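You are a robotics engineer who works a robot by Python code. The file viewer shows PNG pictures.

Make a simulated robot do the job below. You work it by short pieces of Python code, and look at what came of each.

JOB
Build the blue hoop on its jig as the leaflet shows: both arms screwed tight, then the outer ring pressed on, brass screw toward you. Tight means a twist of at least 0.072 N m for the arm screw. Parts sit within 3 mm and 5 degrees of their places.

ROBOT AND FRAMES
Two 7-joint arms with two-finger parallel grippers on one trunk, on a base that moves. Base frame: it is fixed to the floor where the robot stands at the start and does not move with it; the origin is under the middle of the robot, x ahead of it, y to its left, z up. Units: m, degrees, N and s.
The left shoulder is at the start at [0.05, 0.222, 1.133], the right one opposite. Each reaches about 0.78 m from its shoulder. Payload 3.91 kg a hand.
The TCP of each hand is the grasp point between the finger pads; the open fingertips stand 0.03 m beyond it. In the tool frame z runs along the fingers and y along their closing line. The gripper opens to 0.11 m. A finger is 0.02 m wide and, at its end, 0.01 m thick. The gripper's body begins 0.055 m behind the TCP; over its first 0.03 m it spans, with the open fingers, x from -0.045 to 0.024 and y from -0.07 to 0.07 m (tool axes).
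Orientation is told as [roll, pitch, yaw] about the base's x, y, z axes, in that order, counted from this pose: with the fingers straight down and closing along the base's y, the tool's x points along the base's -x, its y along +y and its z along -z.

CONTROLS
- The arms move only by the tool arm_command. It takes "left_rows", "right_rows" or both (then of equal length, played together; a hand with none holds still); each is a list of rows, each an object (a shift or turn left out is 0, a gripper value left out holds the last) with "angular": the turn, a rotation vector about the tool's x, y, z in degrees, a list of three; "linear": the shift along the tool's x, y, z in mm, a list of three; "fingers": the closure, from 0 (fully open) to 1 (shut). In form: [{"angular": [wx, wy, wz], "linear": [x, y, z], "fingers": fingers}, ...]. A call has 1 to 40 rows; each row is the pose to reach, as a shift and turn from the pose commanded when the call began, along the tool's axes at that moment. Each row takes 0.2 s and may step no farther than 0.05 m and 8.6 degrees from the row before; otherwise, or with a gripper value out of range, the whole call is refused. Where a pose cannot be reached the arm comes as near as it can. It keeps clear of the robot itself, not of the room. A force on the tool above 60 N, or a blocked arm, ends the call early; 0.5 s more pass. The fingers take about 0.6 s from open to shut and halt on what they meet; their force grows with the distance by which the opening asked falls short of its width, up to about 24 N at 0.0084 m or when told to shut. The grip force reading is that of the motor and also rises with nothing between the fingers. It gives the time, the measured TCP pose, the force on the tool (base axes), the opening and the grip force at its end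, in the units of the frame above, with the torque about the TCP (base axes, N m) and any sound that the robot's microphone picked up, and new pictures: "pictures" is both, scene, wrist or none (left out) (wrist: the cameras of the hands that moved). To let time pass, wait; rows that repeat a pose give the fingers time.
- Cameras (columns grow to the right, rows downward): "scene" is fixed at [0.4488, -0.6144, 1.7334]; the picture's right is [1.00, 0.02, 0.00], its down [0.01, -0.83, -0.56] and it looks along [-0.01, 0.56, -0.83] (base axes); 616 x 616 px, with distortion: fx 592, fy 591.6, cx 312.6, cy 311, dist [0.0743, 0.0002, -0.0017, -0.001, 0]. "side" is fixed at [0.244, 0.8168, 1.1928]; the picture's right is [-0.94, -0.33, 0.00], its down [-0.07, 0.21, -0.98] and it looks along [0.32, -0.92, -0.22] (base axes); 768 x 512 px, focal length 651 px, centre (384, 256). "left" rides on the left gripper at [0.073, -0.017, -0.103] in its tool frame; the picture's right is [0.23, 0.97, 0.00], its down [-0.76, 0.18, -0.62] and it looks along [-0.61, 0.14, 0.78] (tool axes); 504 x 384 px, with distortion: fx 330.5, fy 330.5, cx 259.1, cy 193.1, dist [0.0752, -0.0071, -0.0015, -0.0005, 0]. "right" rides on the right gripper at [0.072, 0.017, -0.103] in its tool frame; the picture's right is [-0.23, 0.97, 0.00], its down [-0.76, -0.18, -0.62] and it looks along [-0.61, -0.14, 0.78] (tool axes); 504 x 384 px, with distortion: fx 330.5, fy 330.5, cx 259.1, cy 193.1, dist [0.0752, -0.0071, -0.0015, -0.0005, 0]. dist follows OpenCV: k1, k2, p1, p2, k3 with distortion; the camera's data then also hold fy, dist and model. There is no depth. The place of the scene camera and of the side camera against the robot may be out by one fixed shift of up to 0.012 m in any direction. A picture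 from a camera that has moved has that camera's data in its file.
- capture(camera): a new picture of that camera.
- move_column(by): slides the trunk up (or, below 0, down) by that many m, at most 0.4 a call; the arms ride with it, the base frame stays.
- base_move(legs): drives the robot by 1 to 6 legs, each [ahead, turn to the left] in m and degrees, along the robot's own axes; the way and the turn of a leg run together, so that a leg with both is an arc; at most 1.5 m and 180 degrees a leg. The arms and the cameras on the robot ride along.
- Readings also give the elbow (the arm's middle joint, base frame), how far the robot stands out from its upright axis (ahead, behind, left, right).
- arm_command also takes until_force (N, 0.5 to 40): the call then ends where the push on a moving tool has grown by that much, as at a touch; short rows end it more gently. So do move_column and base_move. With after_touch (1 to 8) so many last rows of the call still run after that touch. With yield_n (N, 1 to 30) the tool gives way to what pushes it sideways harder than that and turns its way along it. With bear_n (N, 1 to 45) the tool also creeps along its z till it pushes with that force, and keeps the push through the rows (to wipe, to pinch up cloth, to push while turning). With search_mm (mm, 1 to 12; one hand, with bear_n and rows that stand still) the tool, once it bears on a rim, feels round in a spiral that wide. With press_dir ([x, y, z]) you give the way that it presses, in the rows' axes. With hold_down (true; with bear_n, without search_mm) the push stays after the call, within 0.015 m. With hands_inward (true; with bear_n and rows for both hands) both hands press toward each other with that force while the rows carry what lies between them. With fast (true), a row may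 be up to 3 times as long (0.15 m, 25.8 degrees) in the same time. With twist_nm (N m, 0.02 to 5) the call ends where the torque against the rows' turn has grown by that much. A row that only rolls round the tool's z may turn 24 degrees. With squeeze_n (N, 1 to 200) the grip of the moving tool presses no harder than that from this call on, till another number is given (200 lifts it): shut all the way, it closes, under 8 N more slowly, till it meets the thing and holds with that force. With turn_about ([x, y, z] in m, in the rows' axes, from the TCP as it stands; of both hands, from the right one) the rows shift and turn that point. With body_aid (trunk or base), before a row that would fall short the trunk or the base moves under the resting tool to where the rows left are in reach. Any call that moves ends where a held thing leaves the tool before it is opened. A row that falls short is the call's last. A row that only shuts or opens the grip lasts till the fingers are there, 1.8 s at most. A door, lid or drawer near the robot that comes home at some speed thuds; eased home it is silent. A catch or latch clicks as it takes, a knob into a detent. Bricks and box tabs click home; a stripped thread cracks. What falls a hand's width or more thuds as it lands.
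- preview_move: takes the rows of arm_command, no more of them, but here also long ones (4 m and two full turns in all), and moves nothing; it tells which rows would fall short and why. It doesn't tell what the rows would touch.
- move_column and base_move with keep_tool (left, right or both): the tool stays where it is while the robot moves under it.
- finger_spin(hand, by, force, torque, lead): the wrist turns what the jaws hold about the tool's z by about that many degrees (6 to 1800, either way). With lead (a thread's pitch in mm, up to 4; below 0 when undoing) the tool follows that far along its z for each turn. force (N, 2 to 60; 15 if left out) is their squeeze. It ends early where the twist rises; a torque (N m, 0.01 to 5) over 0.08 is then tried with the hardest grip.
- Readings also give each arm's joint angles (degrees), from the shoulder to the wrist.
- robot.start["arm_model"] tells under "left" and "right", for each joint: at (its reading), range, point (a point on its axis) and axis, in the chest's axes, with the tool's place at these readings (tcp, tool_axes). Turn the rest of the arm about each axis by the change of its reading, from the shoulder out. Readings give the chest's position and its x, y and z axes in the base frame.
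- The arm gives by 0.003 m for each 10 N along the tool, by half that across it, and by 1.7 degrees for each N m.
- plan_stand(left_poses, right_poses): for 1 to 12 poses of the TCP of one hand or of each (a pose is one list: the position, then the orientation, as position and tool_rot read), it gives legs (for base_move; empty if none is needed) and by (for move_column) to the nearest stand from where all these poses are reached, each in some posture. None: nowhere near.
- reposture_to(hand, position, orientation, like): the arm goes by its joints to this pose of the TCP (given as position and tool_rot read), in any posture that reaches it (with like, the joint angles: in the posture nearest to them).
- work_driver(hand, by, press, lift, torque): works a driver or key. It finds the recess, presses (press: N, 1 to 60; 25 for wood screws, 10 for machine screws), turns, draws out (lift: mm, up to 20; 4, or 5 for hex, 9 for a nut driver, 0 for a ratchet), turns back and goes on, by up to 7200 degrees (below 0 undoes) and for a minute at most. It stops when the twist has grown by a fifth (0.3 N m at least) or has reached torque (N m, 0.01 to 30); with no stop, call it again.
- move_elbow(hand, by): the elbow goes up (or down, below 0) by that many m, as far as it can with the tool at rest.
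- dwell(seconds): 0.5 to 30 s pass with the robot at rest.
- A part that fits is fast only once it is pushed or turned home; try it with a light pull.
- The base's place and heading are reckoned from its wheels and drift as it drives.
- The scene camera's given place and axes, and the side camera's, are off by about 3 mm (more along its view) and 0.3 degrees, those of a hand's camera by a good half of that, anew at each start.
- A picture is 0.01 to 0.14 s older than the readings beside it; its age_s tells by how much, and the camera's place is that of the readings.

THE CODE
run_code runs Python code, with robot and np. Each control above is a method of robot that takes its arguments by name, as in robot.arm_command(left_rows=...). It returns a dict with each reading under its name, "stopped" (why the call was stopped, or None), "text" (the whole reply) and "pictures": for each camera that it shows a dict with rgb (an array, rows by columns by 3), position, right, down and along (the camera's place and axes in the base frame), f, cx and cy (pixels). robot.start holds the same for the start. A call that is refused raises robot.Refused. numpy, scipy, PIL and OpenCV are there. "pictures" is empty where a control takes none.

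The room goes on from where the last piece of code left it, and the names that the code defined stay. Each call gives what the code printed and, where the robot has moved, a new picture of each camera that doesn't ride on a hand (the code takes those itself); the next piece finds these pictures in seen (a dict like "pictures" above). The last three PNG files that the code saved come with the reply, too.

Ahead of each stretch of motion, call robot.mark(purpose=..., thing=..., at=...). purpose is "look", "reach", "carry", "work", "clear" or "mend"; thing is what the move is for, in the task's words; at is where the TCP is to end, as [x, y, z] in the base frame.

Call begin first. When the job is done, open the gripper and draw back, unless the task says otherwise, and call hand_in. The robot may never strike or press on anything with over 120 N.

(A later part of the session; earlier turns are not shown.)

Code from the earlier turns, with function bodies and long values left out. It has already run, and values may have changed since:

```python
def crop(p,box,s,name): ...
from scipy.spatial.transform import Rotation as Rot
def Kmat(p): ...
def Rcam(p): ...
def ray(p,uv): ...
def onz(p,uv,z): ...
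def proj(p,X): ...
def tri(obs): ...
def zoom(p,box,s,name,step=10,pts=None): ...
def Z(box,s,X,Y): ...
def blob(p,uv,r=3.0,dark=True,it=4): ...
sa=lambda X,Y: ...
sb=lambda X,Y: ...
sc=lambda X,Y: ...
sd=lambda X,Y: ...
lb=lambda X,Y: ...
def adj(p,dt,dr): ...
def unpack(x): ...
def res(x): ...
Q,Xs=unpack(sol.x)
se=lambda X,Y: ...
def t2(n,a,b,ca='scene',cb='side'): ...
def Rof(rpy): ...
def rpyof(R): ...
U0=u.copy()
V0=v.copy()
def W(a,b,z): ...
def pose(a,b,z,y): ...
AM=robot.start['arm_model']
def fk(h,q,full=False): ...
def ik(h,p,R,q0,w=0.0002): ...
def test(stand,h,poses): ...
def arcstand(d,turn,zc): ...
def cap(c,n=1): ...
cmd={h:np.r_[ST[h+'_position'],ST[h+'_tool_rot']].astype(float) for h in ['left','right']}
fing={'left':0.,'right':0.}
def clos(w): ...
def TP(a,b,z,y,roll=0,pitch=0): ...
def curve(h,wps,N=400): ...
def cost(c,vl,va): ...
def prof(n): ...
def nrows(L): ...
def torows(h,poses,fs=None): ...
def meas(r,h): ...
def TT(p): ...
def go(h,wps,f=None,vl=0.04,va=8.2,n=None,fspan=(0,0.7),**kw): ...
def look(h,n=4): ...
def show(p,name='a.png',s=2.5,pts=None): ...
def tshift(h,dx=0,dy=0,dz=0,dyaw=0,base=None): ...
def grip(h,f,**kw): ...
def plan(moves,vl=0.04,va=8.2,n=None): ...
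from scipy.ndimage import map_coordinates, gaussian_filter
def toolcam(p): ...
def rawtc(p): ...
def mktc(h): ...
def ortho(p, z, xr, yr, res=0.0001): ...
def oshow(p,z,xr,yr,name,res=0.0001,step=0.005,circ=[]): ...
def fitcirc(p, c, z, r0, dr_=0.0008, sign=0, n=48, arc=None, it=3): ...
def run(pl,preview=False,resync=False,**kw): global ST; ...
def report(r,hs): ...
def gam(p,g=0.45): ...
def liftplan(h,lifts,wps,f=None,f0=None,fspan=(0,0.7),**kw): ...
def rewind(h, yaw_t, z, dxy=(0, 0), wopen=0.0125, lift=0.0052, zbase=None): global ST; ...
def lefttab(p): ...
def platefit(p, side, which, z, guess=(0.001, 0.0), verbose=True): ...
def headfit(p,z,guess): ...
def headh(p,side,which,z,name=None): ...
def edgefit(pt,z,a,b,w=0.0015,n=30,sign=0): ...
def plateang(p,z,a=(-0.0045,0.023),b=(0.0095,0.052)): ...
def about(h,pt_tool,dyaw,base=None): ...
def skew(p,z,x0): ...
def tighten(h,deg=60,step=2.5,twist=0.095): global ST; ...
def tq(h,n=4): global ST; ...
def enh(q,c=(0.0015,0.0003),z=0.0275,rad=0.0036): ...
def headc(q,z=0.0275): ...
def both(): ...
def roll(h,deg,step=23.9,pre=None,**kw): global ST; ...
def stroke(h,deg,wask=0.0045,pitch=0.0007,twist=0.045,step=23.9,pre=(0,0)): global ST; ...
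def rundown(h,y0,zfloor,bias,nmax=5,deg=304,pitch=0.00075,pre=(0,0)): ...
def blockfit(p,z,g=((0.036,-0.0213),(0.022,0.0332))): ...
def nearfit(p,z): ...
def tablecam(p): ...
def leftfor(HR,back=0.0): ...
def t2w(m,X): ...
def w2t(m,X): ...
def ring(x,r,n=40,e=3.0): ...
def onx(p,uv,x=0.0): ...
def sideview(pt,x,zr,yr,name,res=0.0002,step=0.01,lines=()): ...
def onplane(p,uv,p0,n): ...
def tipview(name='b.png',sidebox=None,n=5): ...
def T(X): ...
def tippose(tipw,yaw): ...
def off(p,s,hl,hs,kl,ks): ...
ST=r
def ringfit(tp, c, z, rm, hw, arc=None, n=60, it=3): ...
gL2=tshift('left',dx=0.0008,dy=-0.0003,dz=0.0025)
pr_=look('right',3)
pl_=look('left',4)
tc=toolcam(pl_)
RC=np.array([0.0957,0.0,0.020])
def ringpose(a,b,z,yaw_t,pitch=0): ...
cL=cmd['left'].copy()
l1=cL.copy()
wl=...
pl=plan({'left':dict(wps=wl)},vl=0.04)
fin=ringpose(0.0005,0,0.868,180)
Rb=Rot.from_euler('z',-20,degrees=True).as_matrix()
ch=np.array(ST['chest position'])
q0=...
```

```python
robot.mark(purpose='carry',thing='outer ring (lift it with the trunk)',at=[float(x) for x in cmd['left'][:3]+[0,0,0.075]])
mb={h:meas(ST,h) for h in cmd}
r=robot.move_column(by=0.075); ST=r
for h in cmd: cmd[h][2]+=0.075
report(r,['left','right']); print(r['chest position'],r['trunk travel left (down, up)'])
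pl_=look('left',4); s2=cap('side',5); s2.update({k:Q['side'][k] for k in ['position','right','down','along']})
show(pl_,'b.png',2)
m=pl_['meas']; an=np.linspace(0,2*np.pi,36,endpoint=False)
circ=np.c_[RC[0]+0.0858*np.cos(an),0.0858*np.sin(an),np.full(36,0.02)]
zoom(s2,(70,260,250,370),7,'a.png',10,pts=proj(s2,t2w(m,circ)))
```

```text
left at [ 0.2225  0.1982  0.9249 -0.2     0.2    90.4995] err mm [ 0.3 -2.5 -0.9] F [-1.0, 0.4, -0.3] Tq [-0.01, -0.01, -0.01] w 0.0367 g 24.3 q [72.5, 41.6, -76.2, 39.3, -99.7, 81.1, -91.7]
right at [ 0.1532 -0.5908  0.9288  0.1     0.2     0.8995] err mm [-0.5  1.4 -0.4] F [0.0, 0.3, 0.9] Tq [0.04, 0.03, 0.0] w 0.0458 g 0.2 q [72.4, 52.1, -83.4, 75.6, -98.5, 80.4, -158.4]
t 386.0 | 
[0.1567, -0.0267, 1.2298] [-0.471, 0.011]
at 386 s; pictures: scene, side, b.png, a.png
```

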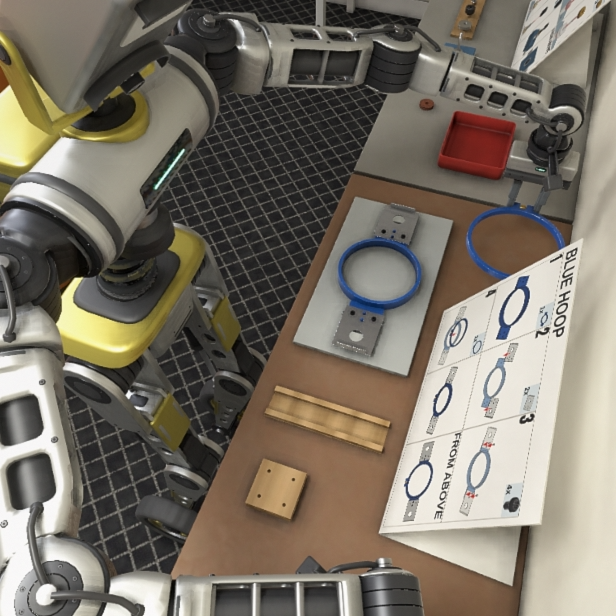

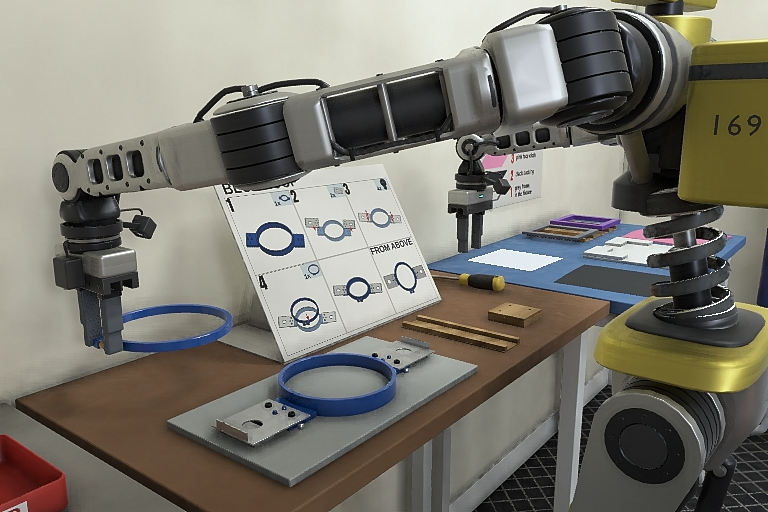

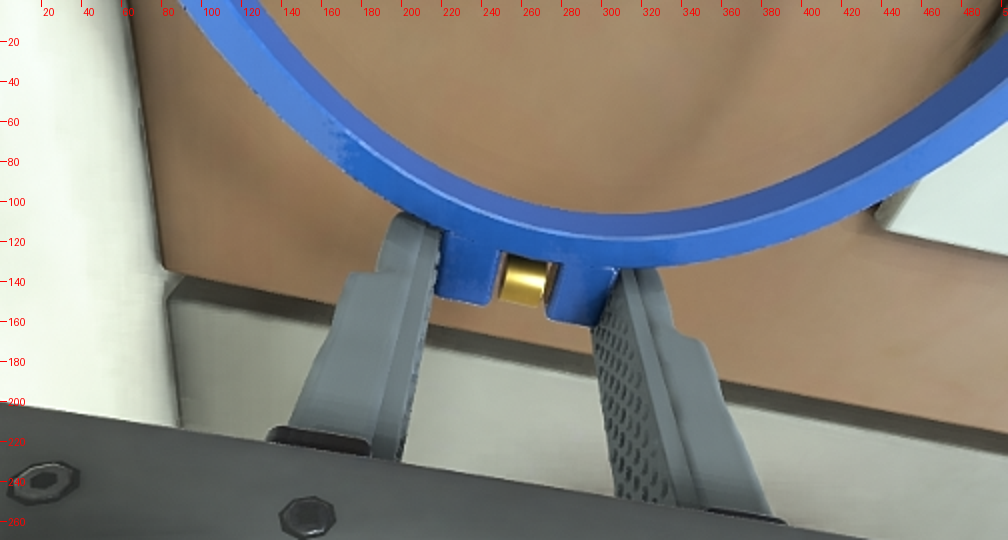

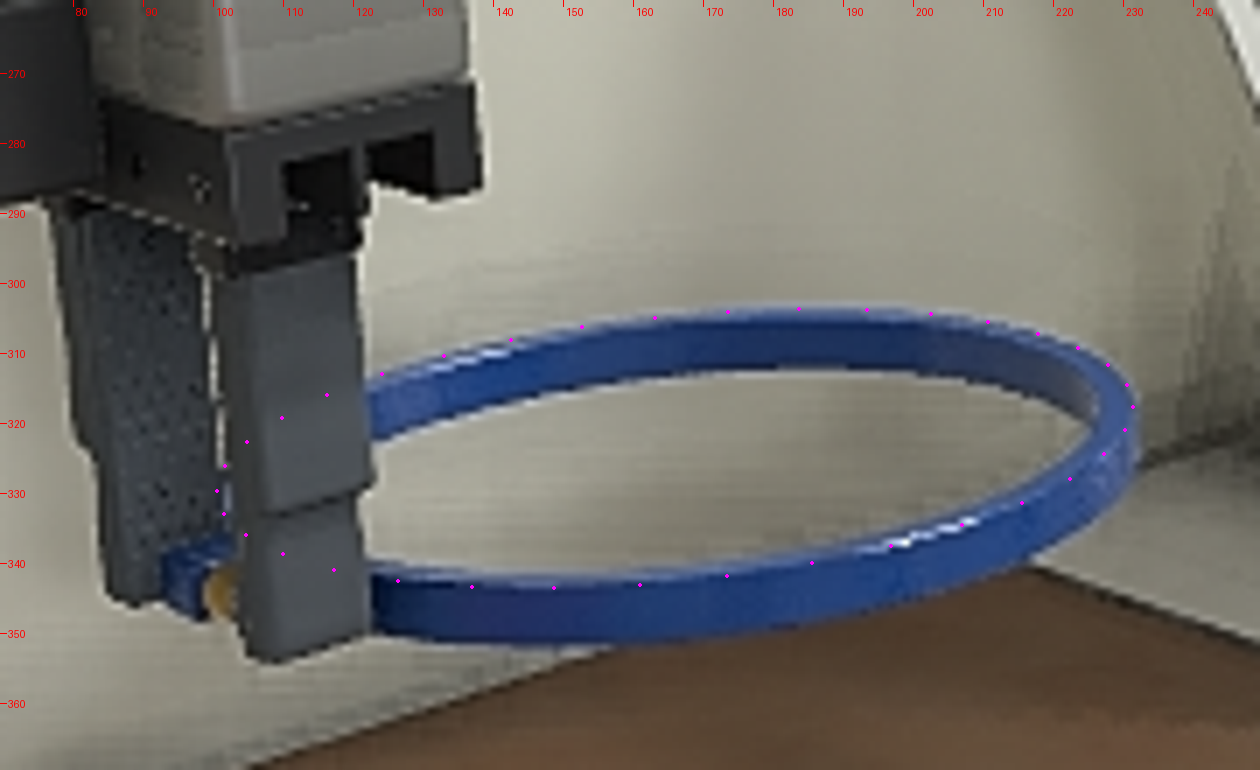

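```python
wl=[ringpose(0.17,0.108,0.925,108),ringpose(0.07,0.09,0.922,145),ringpose(0.002,0.015,0.912,177),ringpose(0.0005,0,0.897,180)]
pl=plan({'left':dict(wps=wl)},vl=0.04)
for a in pl['left'][0]:
    c=T(t2w(a,RC)); print(np.round(TT(a),3),np.round(c,3),'leaflet gap',round(np.hypot(max(0.134+0.568*(c[2]-0.012-0.82)-c[0],0),c[1]+0.031)-0.086,3))
pr=run(pl,preview=True)
if 'every row is in reach' in pr['text']:
    robot.mark(purpose='carry',thing='outer ring (over the inner hoop, brass screw toward the robot)',at=[float(x) for x in wl[-1][:3]])
    r=run(pl); print(r['chest position'])
    pl_=look('left',4); s2=cap('side',5); s2.update({k:Q['side'][k] for k in ['position','right','down','along']})
    show(pl_,'b.png',2); zoom(s2,(255,310,445,440),7,'a.png',10)
```

```text
[ 0.208  0.2    0.926  0.     0.    93.639] [0.214 0.105 0.906] leaflet gap 0.05
[  0.178   0.198   0.925   0.      0.    100.253] [0.195 0.104 0.905] leaflet gap 0.049
[  0.142   0.193   0.925   0.      0.    108.337] [0.172 0.102 0.905] leaflet gap 0.047
[  0.107   0.185   0.924   0.      0.    116.42 ] [0.15  0.099 0.904] leaflet gap 0.047
[  0.074   0.175   0.924   0.      0.    124.504] [0.128 0.096 0.904] leaflet gap 0.049
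[  0.042   0.162   0.923   0.      0.    132.587] [0.107 0.092 0.903] leaflet gap 0.054
[  0.012   0.145   0.922   0.      0.    140.671] [0.086 0.085 0.902] leaflet gap 0.059
[ -0.015   0.124   0.92    0.      0.    148.755] [0.067 0.074 0.9  ] leaflet gap 0.063
[ -0.039   0.098   0.918   0.      0.    156.838] [0.049 0.06  0.898] leaflet gap 0.067
[ -0.061   0.067   0.916   0.      0.    164.922] [0.031 0.042 0.896] leaflet gap 0.071
[ -0.082   0.034   0.91    0.      0.    172.977] [0.013 0.022 0.89 ] leaflet gap 0.077
[ -0.093   0.009   0.902   0.      0.    178.403] [0.003 0.006 0.882] leaflet gap 0.078
[ -0.095   0.      0.897   0.      0.    180.   ] [0.001 0.    0.877] leaflet gap 0.076
13 rows; every row is in reach
left at [ -0.096   -0.0008   0.8961  -0.1      0.1    179.6995] err mm [-1.  -0.4 -0.9] F [0.4, 0.6, -0.6] Tq [0.03, 0.02, -0.02] w 0.0367 g 23.8 q [47.1, 70.1, -83.4, 138.8, -125.5, 79.3, 72.1]
t 389.0 | left joints allow a turn about the tool's z of: [250.0, -100.0]
[0.1567, -0.0262, 1.231]
at 389 s; pictures: scene, side, b.png, a.png
```

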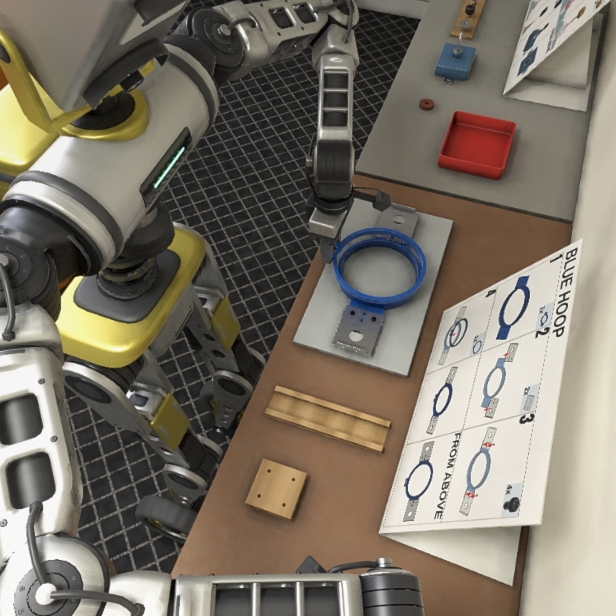

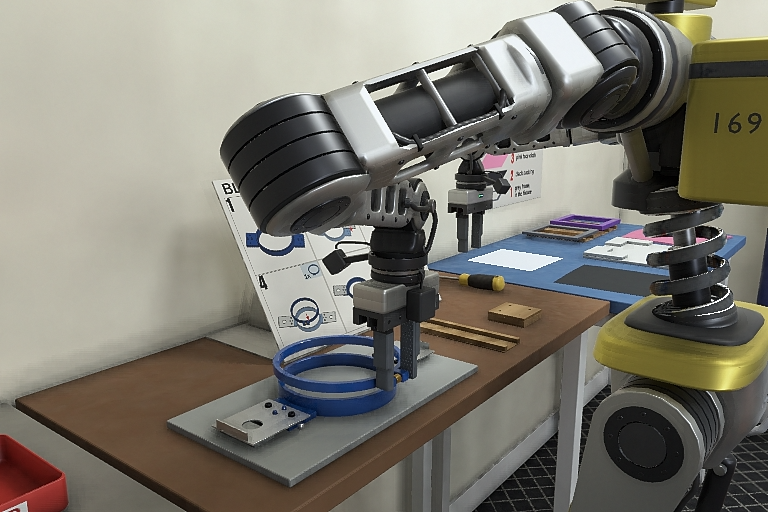

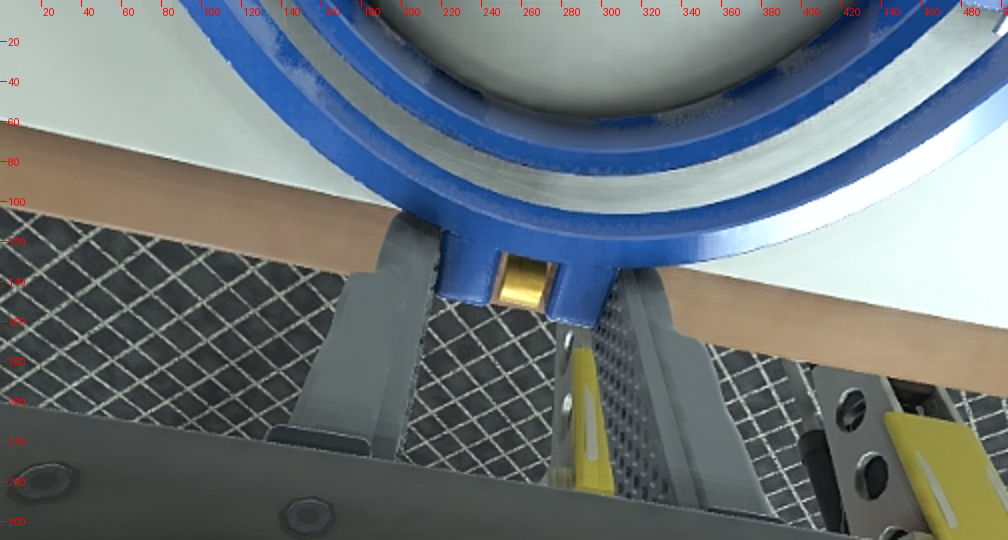

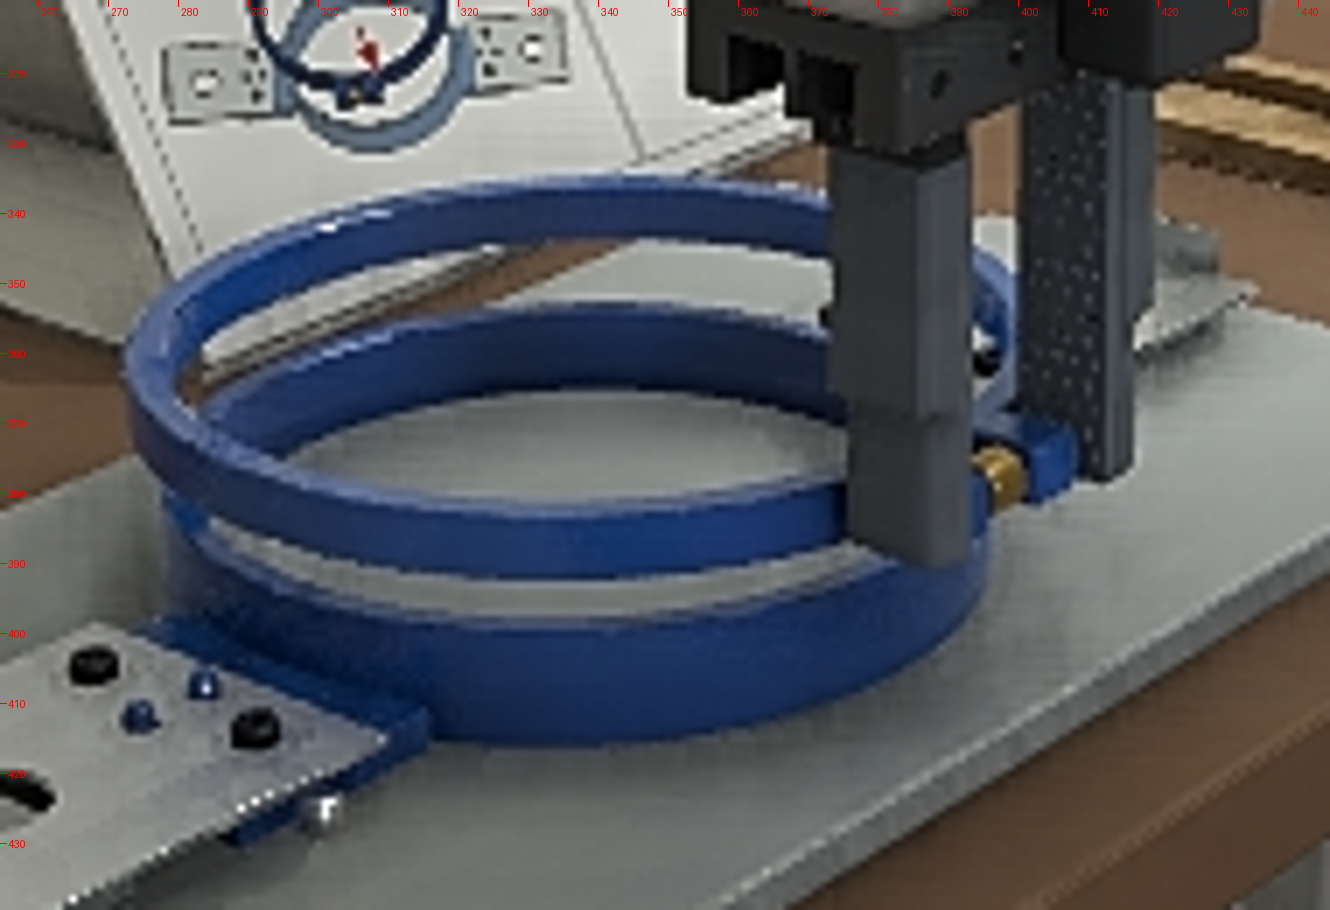

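```python
from scipy.optimize import least_squares
def circ3(c,rr,dz,tilt,an):
    Rt=Rot.from_euler('xy',tilt,degrees=True).as_matrix()
    return np.array(c)+np.c_[rr*np.cos(an),rr*np.sin(an),np.full(len(an),dz)]@Rt.T
def edges(tp,c,rr,dz,tilt,arc,n=40,w=3.0,sign=0,thr=3.0):
    an=np.radians(np.linspace(*arc,n)); uv=proj(tp,circ3(c,rr,dz,tilt,an)); t=proj(tp,circ3(c,rr,dz,tilt,an+1e-3))-uv
    t/=np.linalg.norm(t,axis=1)[:,None]; nn=np.c_[-t[:,1],t[:,0]]
    o=proj(tp,circ3(c,rr+1e-3,dz,tilt,an))-uv; nn*=np.sign((nn*o).sum(1))[:,None]
    ss=np.linspace(-w,w,41); G=uv[:,None]+ss[None,:,None]*nn[:,None]
    img=tp['rgb'].astype(float); blue=img[...,2]-img[...,0]
    val=map_coordinates(blue,[G[...,1],G[...,0]],order=3,mode='nearest')
    lum=map_coordinates(img[...,0],[G[...,1],G[...,0]],order=3,mode='nearest')
    gr=np.gradient(gaussian_filter(lum,(0,2)),ss,axis=1)*sign
    i=gr.argmax(1); H,Wd=img.shape[:2]
    ok=(i>1)&(i<39)&(gr.max(1)>thr)&(uv[:,0]>3)&(uv[:,0]<Wd-4)&(uv[:,1]>3)&(uv[:,1]<H-4)
    return an[ok],G[np.arange(n),i][ok],nn[ok]
sc2=cap('scene',6); sc2.update({k:Q['scene'][k] for k in ['position','right','down','along']})
m=pl_['meas']; rc=T(t2w(m,RC)); hc=np.array([0.0005,0,0.852]); print(rc)
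tps={'L':tablecam(pl_),'S':tablecam(s2),'C':tablecam(sc2)}
an=np.radians(np.arange(0,360,10))
def ov(tp,box,s,name,hc,rc,tilt=(0,0)):
    pts=np.vstack([proj(tp,circ3(hc,0.0777,0,(0,0),an)),proj(tp,circ3(rc,0.0859,0,tilt,an)),proj(tp,circ3(rc,0.0784,-0.012,tilt,an))])
    zoom(tp,box,s,name,20,pts=pts)
ov(tps['L'],(60,0,504,170),3,'a.png',hc,rc); ov(tps['S'],(260,320,420,425),8,'b.png',hc,rc); ov(tps['C'],(320,215,440,320),9,'c.png',hc,rc)
```

```text
[-0.0003 -0.0012  0.8763]
at 389 s; pictures: a.png, b.png, c.png
```

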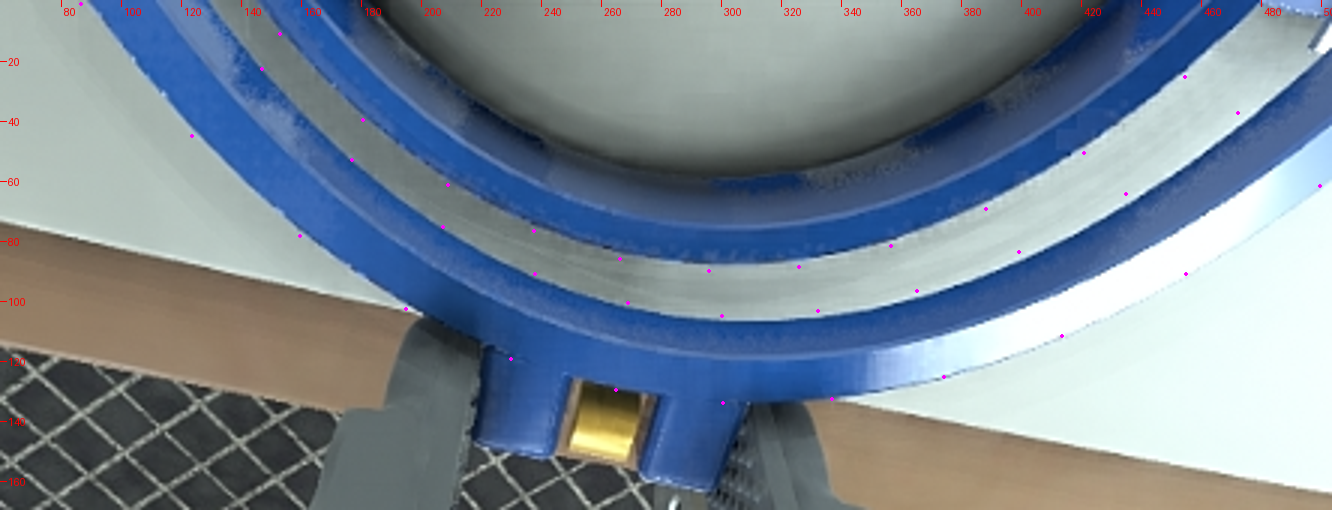

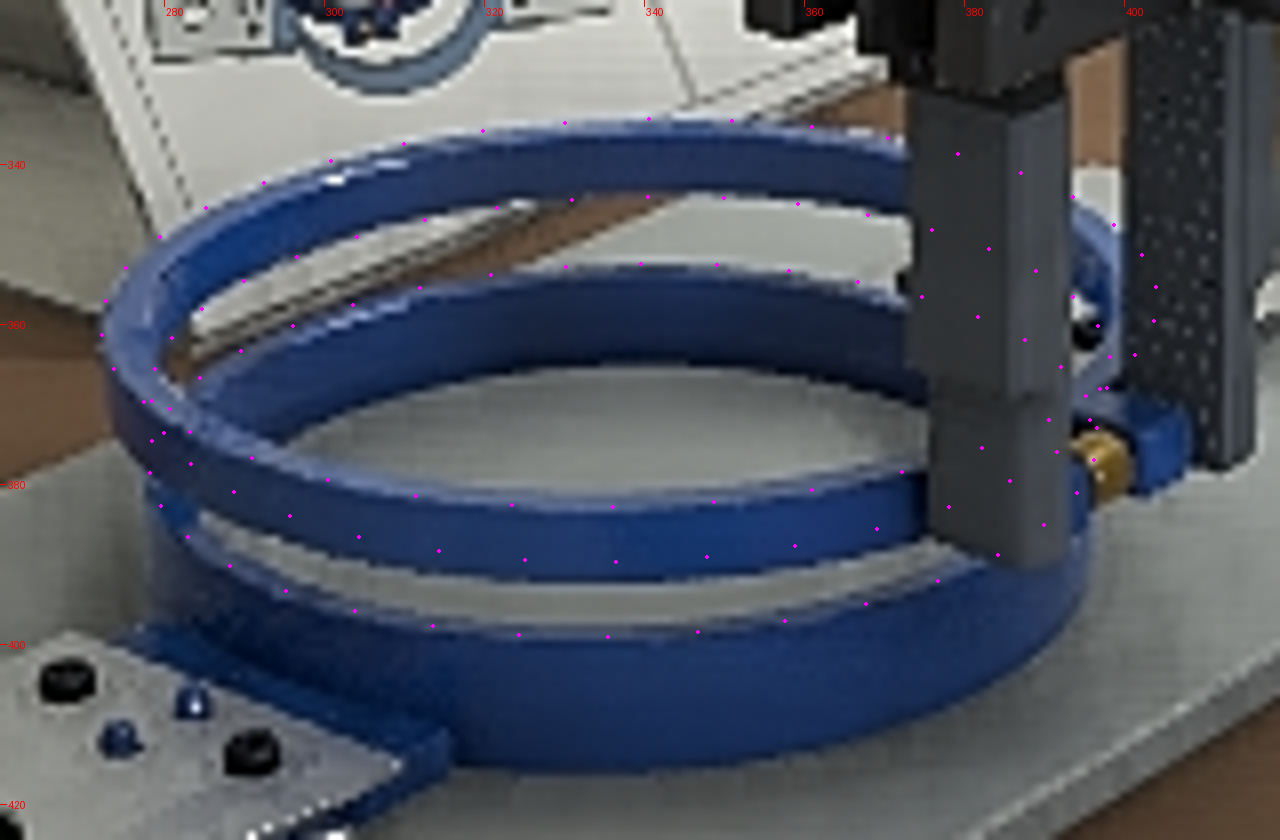

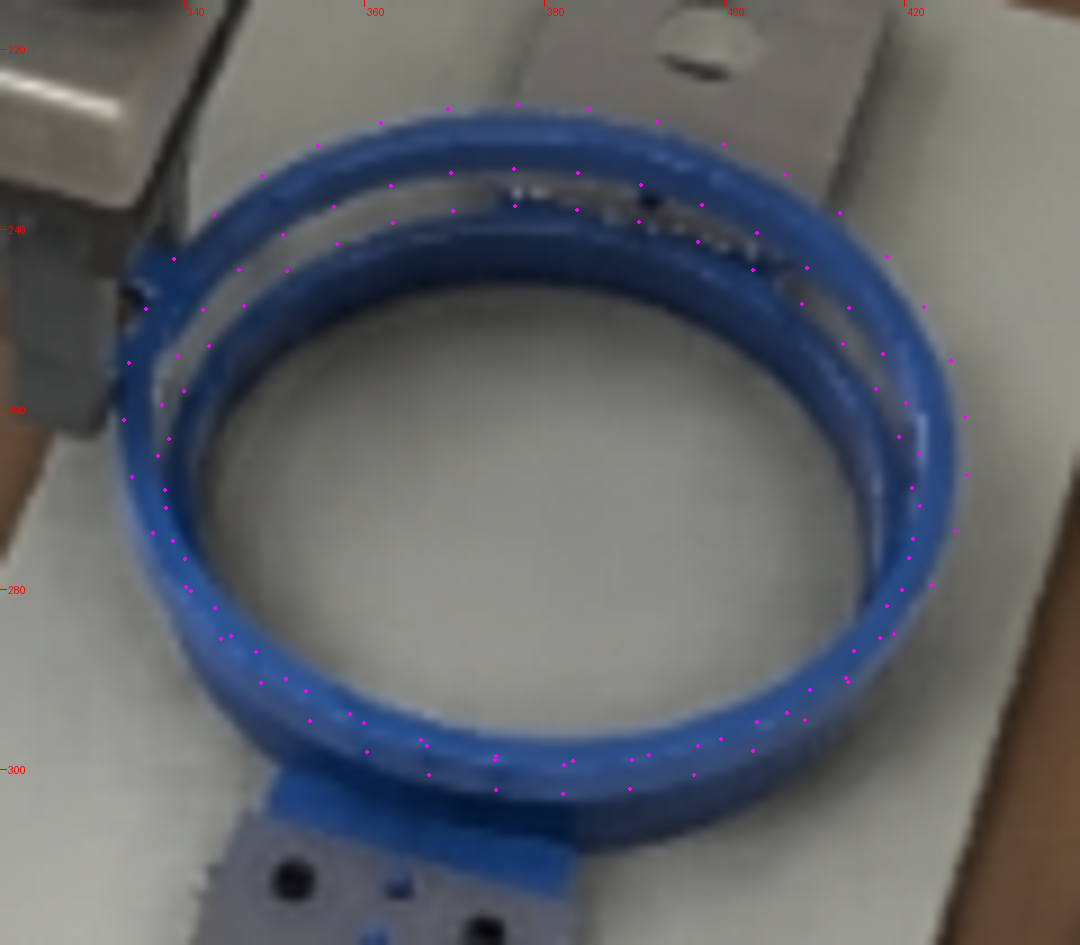

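```python
SPEC=[('L','h','Rh',0,(135,215),1,6),('L','r','Ri',1,(135,215),-1,6),('L','r','Ro',0,(135,160),1,4),('L','r','Ro',0,(196,204),1,3),
      ('S','r','Ro',0,(280,400),1,2.5),('S','r','Ri',1,(275,300),-1,2.5),('S','r','Ri',1,(335,372),-1,2.5),('S','r','Ro',1,(85,160),1,2.5),('S','h','Rh',0,(280,335),1,2.5),('S','h','Rhi',0,(85,160),-1,2.5),
      ('S','h','Rhi',2,(275,365),-1,2.5),('S','h','Rh',2,(120,200),1,2.5),
      ('C','r','Ro',0,(-10,165),1,3),('C','r','Ri',1,(120,180),-1,2.5),('C','r','Ri',1,(25,55),-1,2.5),('C','h','Rh',0,(120,170),1,2.5),('C','h','Rh',0,(30,55),1,2.5),('C','r','Ri',0,(225,320),-1,2.5),('C','h','Rhi',2,(20,185),-1,2.5)]
NAMES=['Rh','Rhi','Ri','Ro','Hr','Hh']; G0=np.array([77.7,71.8,78.4,85.9,12,23])
def jointfit(tps,spec,rel0,hc0,it=3,gs=(0.3,0.3,0.3,0.3,0.6,0.8),verbose=True):
    cams=sorted(tps); x=np.r_[rel0,0,0,G0,np.concatenate([np.r_[0,0,0,0] for c in cams])].astype(float)
    if 'C' in cams: x[11+4*cams.index('C'):][:2]=[-1.8,-1.5]
    def geo(x,sp):
        cam,part,rn,lv=sp[:4]; g=dict(zip(NAMES,x[5:11]/1000)); o=x[11+4*cams.index(cam):][:4]
        c=hc0+o[:3]/1000; tilt=(0,0)
        if part=='r': c=c+x[:3]/1000; tilt=x[3:5]
        return c,g[rn],[0,-g['Hr'],-g['Hh']][lv],tilt,o[3]
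    for k in range(it):
        obs=[]
        for sp in spec:
            if sp[0] not in tps: continue
            c,rr,dz,tilt,b=geo(x,sp); n=max(8,int((sp[4][1]-sp[4][0])/2.5))
            obs.append((sp,)+edges(tps[sp[0]],c,rr,dz,tilt,sp[4],n,sp[6] if k==0 else min(sp[6],2.0),sp[5]))
        def f(x,parts=False):
            out=[]
            for sp,a,uv,nn in obs:
                if len(a)==0: out.append(np.zeros(0)); continue
                c,rr,dz,tilt,b=geo(x,sp); e=((uv-proj(tps[sp[0]],circ3(c,rr,dz,tilt,a)))*nn).sum(1)-b*sp[5]
                out.append(e/0.3)
            if parts: return out
            return np.r_[np.concatenate(out),(x[5:11]-G0)/np.array(gs),x[3:5]/1.0,np.concatenate([x[11+4*i:][:4]/[3,3,3,0.3] for i in range(len(cams))])]
        s=least_squares(f,x,loss='soft_l1',f_scale=1.0); x=s.x
    cov=np.linalg.inv(s.jac.T@s.jac); sd=np.sqrt(np.diag(cov))
    if verbose:
        print('ring-hoop mm',np.round(x[:3],2),'tilt',np.round(x[3:5],2),'sd',np.round(sd[:5],2)); print(dict(zip(NAMES,np.round(x[5:11],2).tolist())))
        for i,c in enumerate(cams): print(c,np.round(x[11+4*i:][:4],2))
        print([(o[0][0]+o[0][2]+str(o[0][3]),len(e),round(float(np.median(e))*0.3,2) if len(e) else None) for o,e in zip(obs,f(x,True))])
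    return x
rel0=(rc-hc)*1000
x=jointfit(tps,SPEC,rel0,hc)
x2=jointfit({k:tps[k] for k in 'LS'},SPEC,rel0,hc)
x3=jointfit({k:tps[k] for k in 'CS'},SPEC,rel0,hc)
```

```text
ring-hoop mm [-1.57 -2.59 23.59] tilt [-0.07 -0.04] sd [0.14 0.11 0.2  0.07 0.08]
{'Rh': 77.5, 'Rhi': 72.61, 'Ri': 78.57, 'Ro': 85.79, 'Hr': 11.37, 'Hh': 21.73}
C [-0.39  1.23 -1.57 -0.3 ]
L [ 0.91  0.59  1.   -0.43]
S [-1.86  3.42  1.31 -0.07]
[('LRh0', 30, -0.01), ('LRi1', 32, 0.01), ('LRo0', 10, -0.03), ('LRo0', 8, -0.09), ('SRo0', 48, 0.0), ('SRi1', 10, 0.14), ('SRi1', 14, 0.02), ('SRo1', 30, 0.01), ('SRh0', 22, 0.11), ('SRhi0', 30, -0.03), ('SRhi2', 36, 0.11), ('SRh2', 32, 0.04), ('CRo0', 70, 0.01), ('CRi1', 24, -0.04), ('CRi1', 12, -0.21), ('CRh0', 20, -0.02), ('CRh0', 10, -0.05), ('CRi0', 38, -0.01), ('CRhi2', 66, 0.11)]
ring-hoop mm [-1.73 -2.44 23.9 ] tilt [-0.14 -0.1 ] sd [0.28 0.13 0.26 0.09 0.1 ]
{'Rh': 77.66, 'Rhi': 72.42, 'Ri': 78.65, 'Ro': 85.69, 'Hr': 11.76, 'Hh': 22.1}
L [ 1.05  0.49  0.91 -0.42]
S [-0.38  1.95  0.49 -0.17]
[('LRh0', 30, 0.04), ('LRi1', 32, -0.04), ('LRo0', 10, -0.03), ('LRo0', 8, -0.08), ('SRo0', 48, 0.02), ('SRi1', 10, 0.03), ('SRi1', 14, -0.04), ('SRo1', 30, 0.03), ('SRh0', 22, 0.17), ('SRhi0', 30, 0.03), ('SRhi2', 36, 0.12), ('SRh2', 32, -0.02)]
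ring-hoop mm [-1.59 -3.76 23.46] tilt [0.05 0.11] sd [0.17 0.25 0.23 0.08 0.09]
{'Rh': 77.28, 'Rhi': 71.63, 'Ri': 78.48, 'Ro': 86.3, 'Hr': 11.32, 'Hh': 21.44}
C [-0.88  5.09 -5.04 -0.35]
S [-4.23  6.26  2.66 -0.11]
[('SRo0', 48, -0.02), ('SRi1', 10, -0.09), ('SRi1', 14, 0.04), ('SRo1', 30, 0.0), ('SRh0', 22, 0.15), ('SRhi0', 30, -0.0), ('SRhi2', 36, 0.1), ('SRh2', 32, 0.02), ('CRo0', 70, 0.05), ('CRi1', 24, 0.05), ('CRi1', 12, -0.09), ('CRh0', 20, -0.04), ('CRh0', 10, -0.1), ('CRi0', 38, 0.04), ('CRhi2', 66, 0.04)]
at 389 s; pictures: none, as the robot has not moved
```

```python
tgt=cmd['left'].copy(); tgt[:3]+=0.0016*U0+0.0025*V0+np.array([0,0,-0.009])
robot.mark(purpose='carry',thing='outer ring (centred just over the inner hoop)',at=[float(x) for x in tgt[:3]])
r=go('left',[tgt],n=2)
def shots():
    p=look('left',4); s=cap('side',6); s.update({k:Q['side'][k] for k in ['position','right','down','along']})
    c=cap('scene',6); c.update({k:Q['scene'][k] for k in ['position','right','down','along']})
    return {'L':tablecam(p),'S':tablecam(s),'C':tablecam(c)}
tps=shots()
hc2=hc+np.array([0.0009,0.0006,0.001]); rc=hc2+np.array([0,0,0.0147])
ov(tps['L'],(60,0,504,170),3,'a.png',hc2,rc); ov(tps['S'],(260,320,420,425),8,'b.png',hc2,rc); ov(tps['C'],(320,215,440,320),9,'c.png',hc2,rc)
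```

```text
left at [ -0.0945   0.002    0.8878  -0.1      0.1    179.6995] err mm [-1.  -0.2 -0.2] F [0.2, -0.3, 0.4] Tq [0.01, 0.0, 0.01] w 0.0367 g 23.8 q [46.3, 70.0, -83.8, 137.3, -126.2, 77.9, 71.2]
t 389.8 | left joints allow a turn about the tool's z of: [250.0, -100.0]
at 390 s; pictures: scene, side, a.png, b.png, c.png
```

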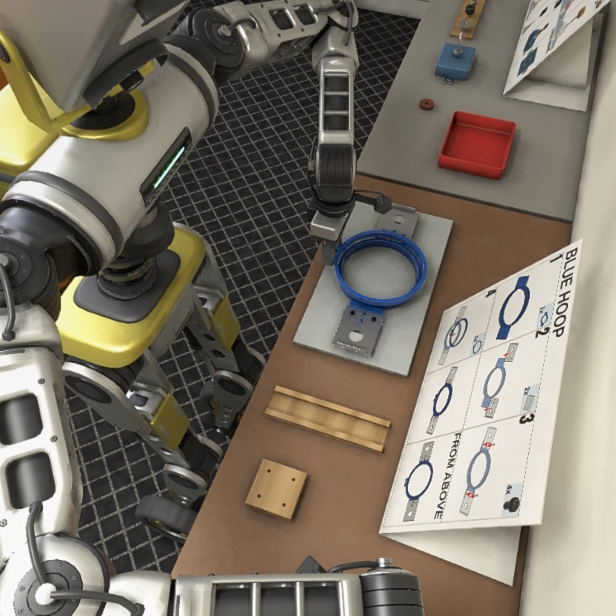

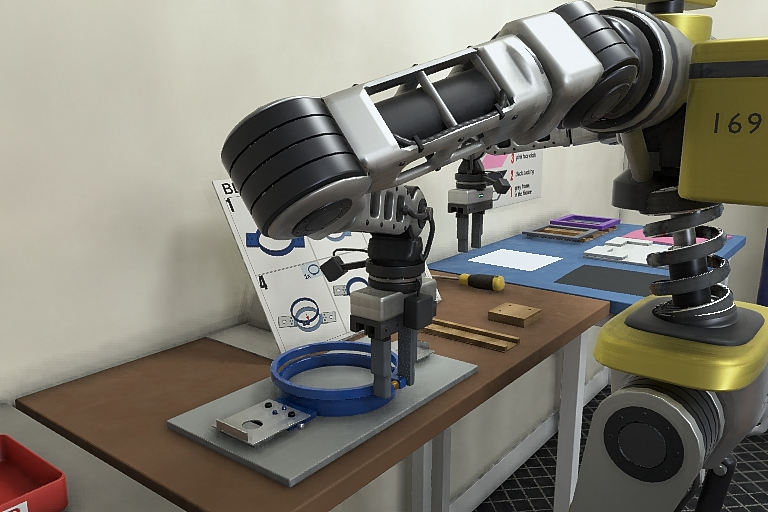

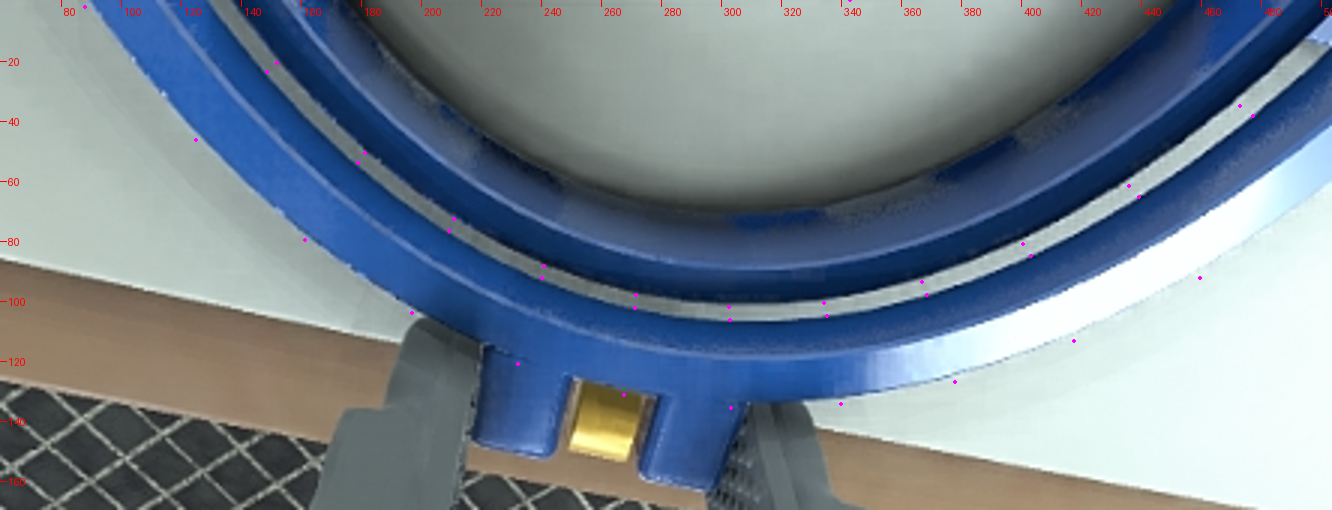

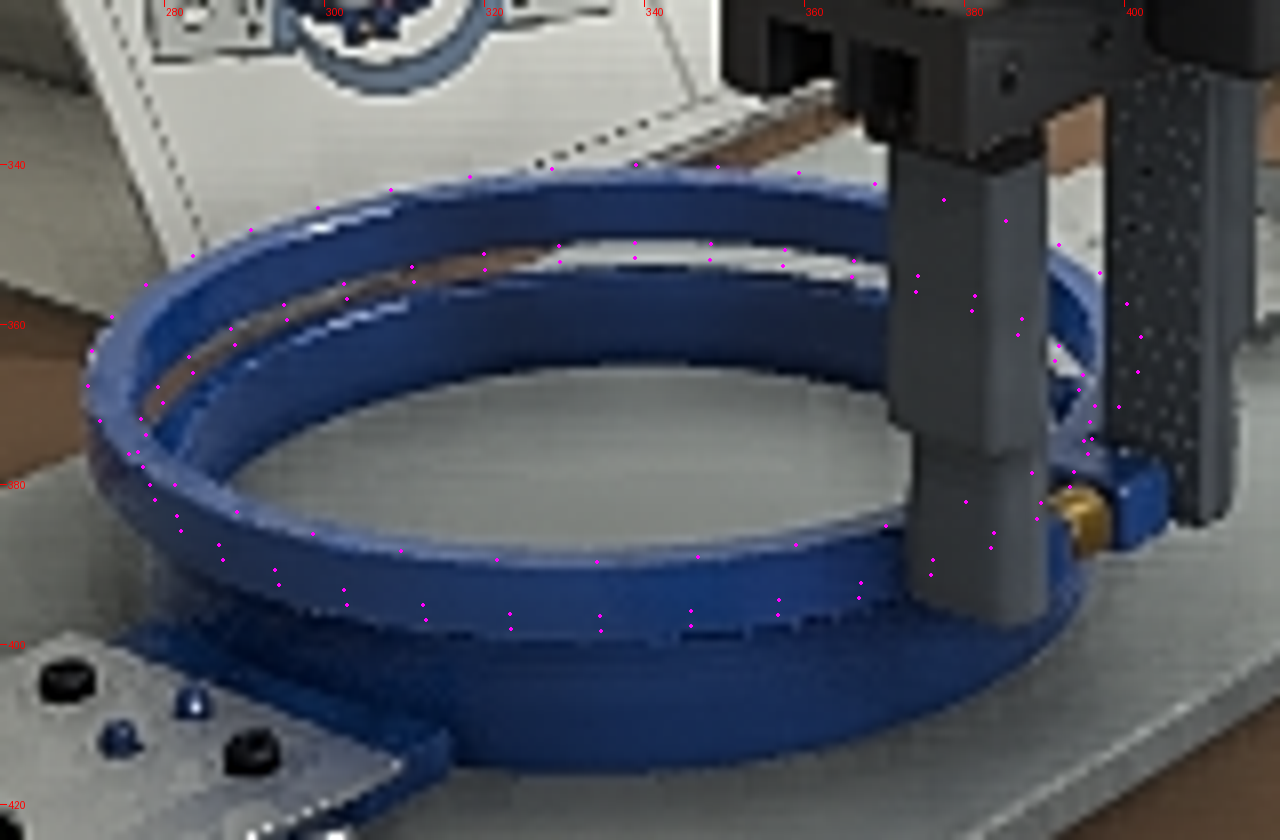

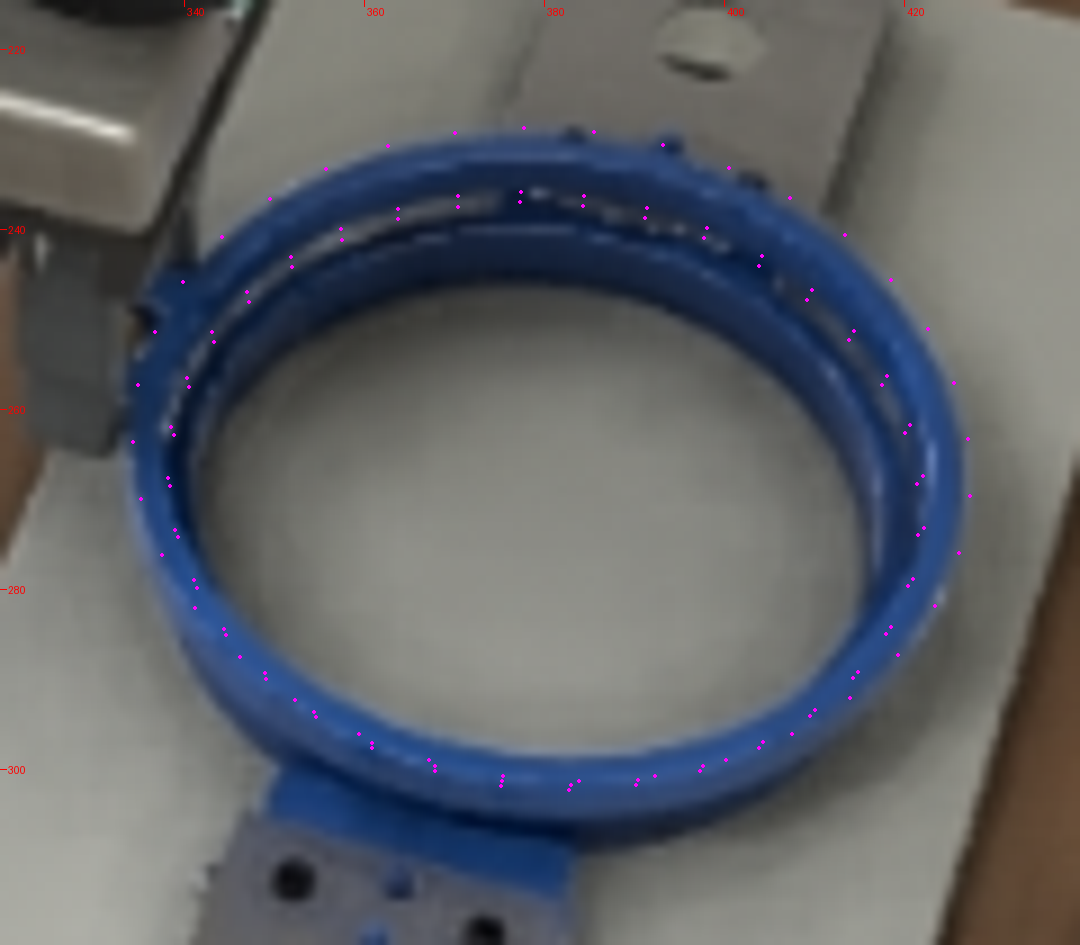

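```python
G0=np.array([77.55,72.5,78.6,85.8,11.5,21.9])
SPEC2=[('L','h','Rh',0,(135,215),1,4),('L','r','Ri',1,(135,215),-1,3),('L','r','Ro',0,(135,160),1,4),('L','r','Ro',0,(196,204),1,3),
      ('S','r','Ro',0,(280,400),1,2.5),('S','r','Ri',1,(280,310),-1,2.),('S','h','Rh',0,(280,310),1,2.),('S','r','Ri',0,(85,160),-1,2.5),
      ('S','h','Rhi',2,(275,365),-1,2.5),('S','h','Rh',2,(120,200),1,2.5),
      ('C','r','Ro',0,(-10,70),1,3),('C','r','Ro',0,(110,165),1,3),('C','r','Ri',0,(225,320),-1,2.5),('C','h','Rhi',2,(20,185),-1,2.5)]
x=jointfit(tps,SPEC2,np.array([0,0,14.7]),hc+np.array([0.0005,0.0005,0.0005]),gs=(0.1,0.1,0.1,0.1,0.15,0.15))
```

```text
ring-hoop mm [ 0.45 -0.87 14.38] tilt [1.2  0.41] sd [0.16 0.13 0.2  0.11 0.11]
{'Rh': 77.57, 'Rhi': 74.25, 'Ri': 78.51, 'Ro': 85.76, 'Hr': 12.1, 'Hh': 21.25}
C [ -1.9    9.04 -12.33   0.16]
L [ 0.04  0.25 -0.22 -0.81]
S [-20.77  24.27  13.3   -1.03]
[('LRh0', 31, -0.03), ('LRi1', 32, -0.03), ('LRo0', 10, 0.03), ('LRo0', 8, -0.08), ('SRo0', 48, -0.01), ('SRi1', 12, -0.11), ('SRh0', 12, -0.07), ('SRi0', 30, -0.08), ('SRhi2', 36, 0.3), ('SRh2', 32, 0.14), ('CRo0', 32, 0.06), ('CRo0', 22, -0.03), ('CRi0', 38, -0.03), ('CRhi2', 66, 0.02)]
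at 390 s; pictures: none, as the robot has not moved
```

```python
SPEC3=[s_ for s_ in SPEC2 if s_[:4]!=('S','r','Ri',0)]
x=jointfit(tps,SPEC3,np.array([0,0,14.7]),hc+np.array([0.0005,0.0005,0.0005]),gs=(0.05,0.05,0.05,0.05,0.1,0.1))
x=jointfit({k:tps[k] for k in 'LS'},SPEC3,np.array([0,0,14.7]),hc+np.array([0.0005,0.0005,0.0005]),gs=(0.05,0.05,0.05,0.05,0.1,0.1))
```

```text
ring-hoop mm [-0.03 -0.17 13.81] tilt [ 0.05 -0.01] sd [0.2  0.16 0.24 0.17 0.15]
{'Rh': 77.54, 'Rhi': 72.52, 'Ri': 78.6, 'Ro': 85.8, 'Hr': 13.57, 'Hh': 20.89}
C [-0.64  1.81 -2.92 -0.09]
L [ 0.01  0.31  0.46 -1.47]
S [-26.17  30.19  16.65  -1.26]
[('LRh0', 31, -0.02), ('LRi1', 32, -0.03), ('LRo0', 10, 0.02), ('LRo0', 8, -0.05), ('SRo0', 48, -0.01), ('SRi1', 12, -0.23), ('SRh0', 12, -0.05), ('SRhi2', 36, 0.27), ('SRh2', 32, 0.15), ('CRo0', 32, 0.01), ('CRo0', 22, 0.04), ('CRi0', 38, 0.0), ('CRhi2', 66, -0.01)]
ring-hoop mm [-1.61 -0.4  12.32] tilt [ 0.17 -1.1 ] sd [0.45 0.33 0.43 0.41 0.35]
{'Rh': 77.54, 'Rhi': 72.53, 'Ri': 78.6, 'Ro': 85.81, 'Hr': 11.77, 'Hh': 20.37}
L [ 0.72  0.33  1.14 -0.56]
S [-26.92  31.85  17.1   -1.03]
[('LRh0', 31, -0.05), ('LRi1', 32, 0.01), ('LRo0', 10, -0.0), ('LRo0', 8, 0.02), ('SRo0', 48, 0.05), ('SRi1', 12, -0.19), ('SRh0', 12, -0.04), ('SRhi2', 36, 0.26), ('SRh2', 32, 0.1)]
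at 390 s; pictures: none, as the robot has not moved
```

```python
z0=meas(ST,'left')[2]
tgt=cmd['left'].copy(); tgt[2]-=0.020
poses=np.array([cmd['left']+(tgt-cmd['left'])*k/10 for k in range(1,11)])
robot.mark(purpose='carry',thing='outer ring (down over the inner hoop)',at=[float(x) for x in tgt[:3]])
r=run({'left':(poses,None)},until_force=4)
print('sank',(z0-meas(r,'left')[2])*1000)
tps=shots()
zoom(tps['L'],(60,0,504,170),3,'a.png',20); zoom(tps['S'],(260,320,420,425),8,'b.png',20); zoom(tps['C'],(320,215,440,320),9,'c.png',20)
```

```text
left at [ -0.0944   0.0006   0.8693  -0.2      0.3    179.6995] err mm [-1.4 -1.5 -0. ] F [-0.2, 1.5, -0.6] Tq [0.06, 0.1, 0.01] w 0.0367 g 24.0 q [44.2, 68.7, -84.9, 135.0, -129.3, 76.1, 71.4]
t 392.5 | left joints allow a turn about the tool's z of: [250.0, -100.0] / heard: snap / stopped in row 10 (left hand): the force on the tool changed by as much as was asked; the commanded pose now lies on the row's line, as far along as the tool got
sank 18.50000000000007
at 392 s; pictures: scene, side, a.png, b.png, c.png
```

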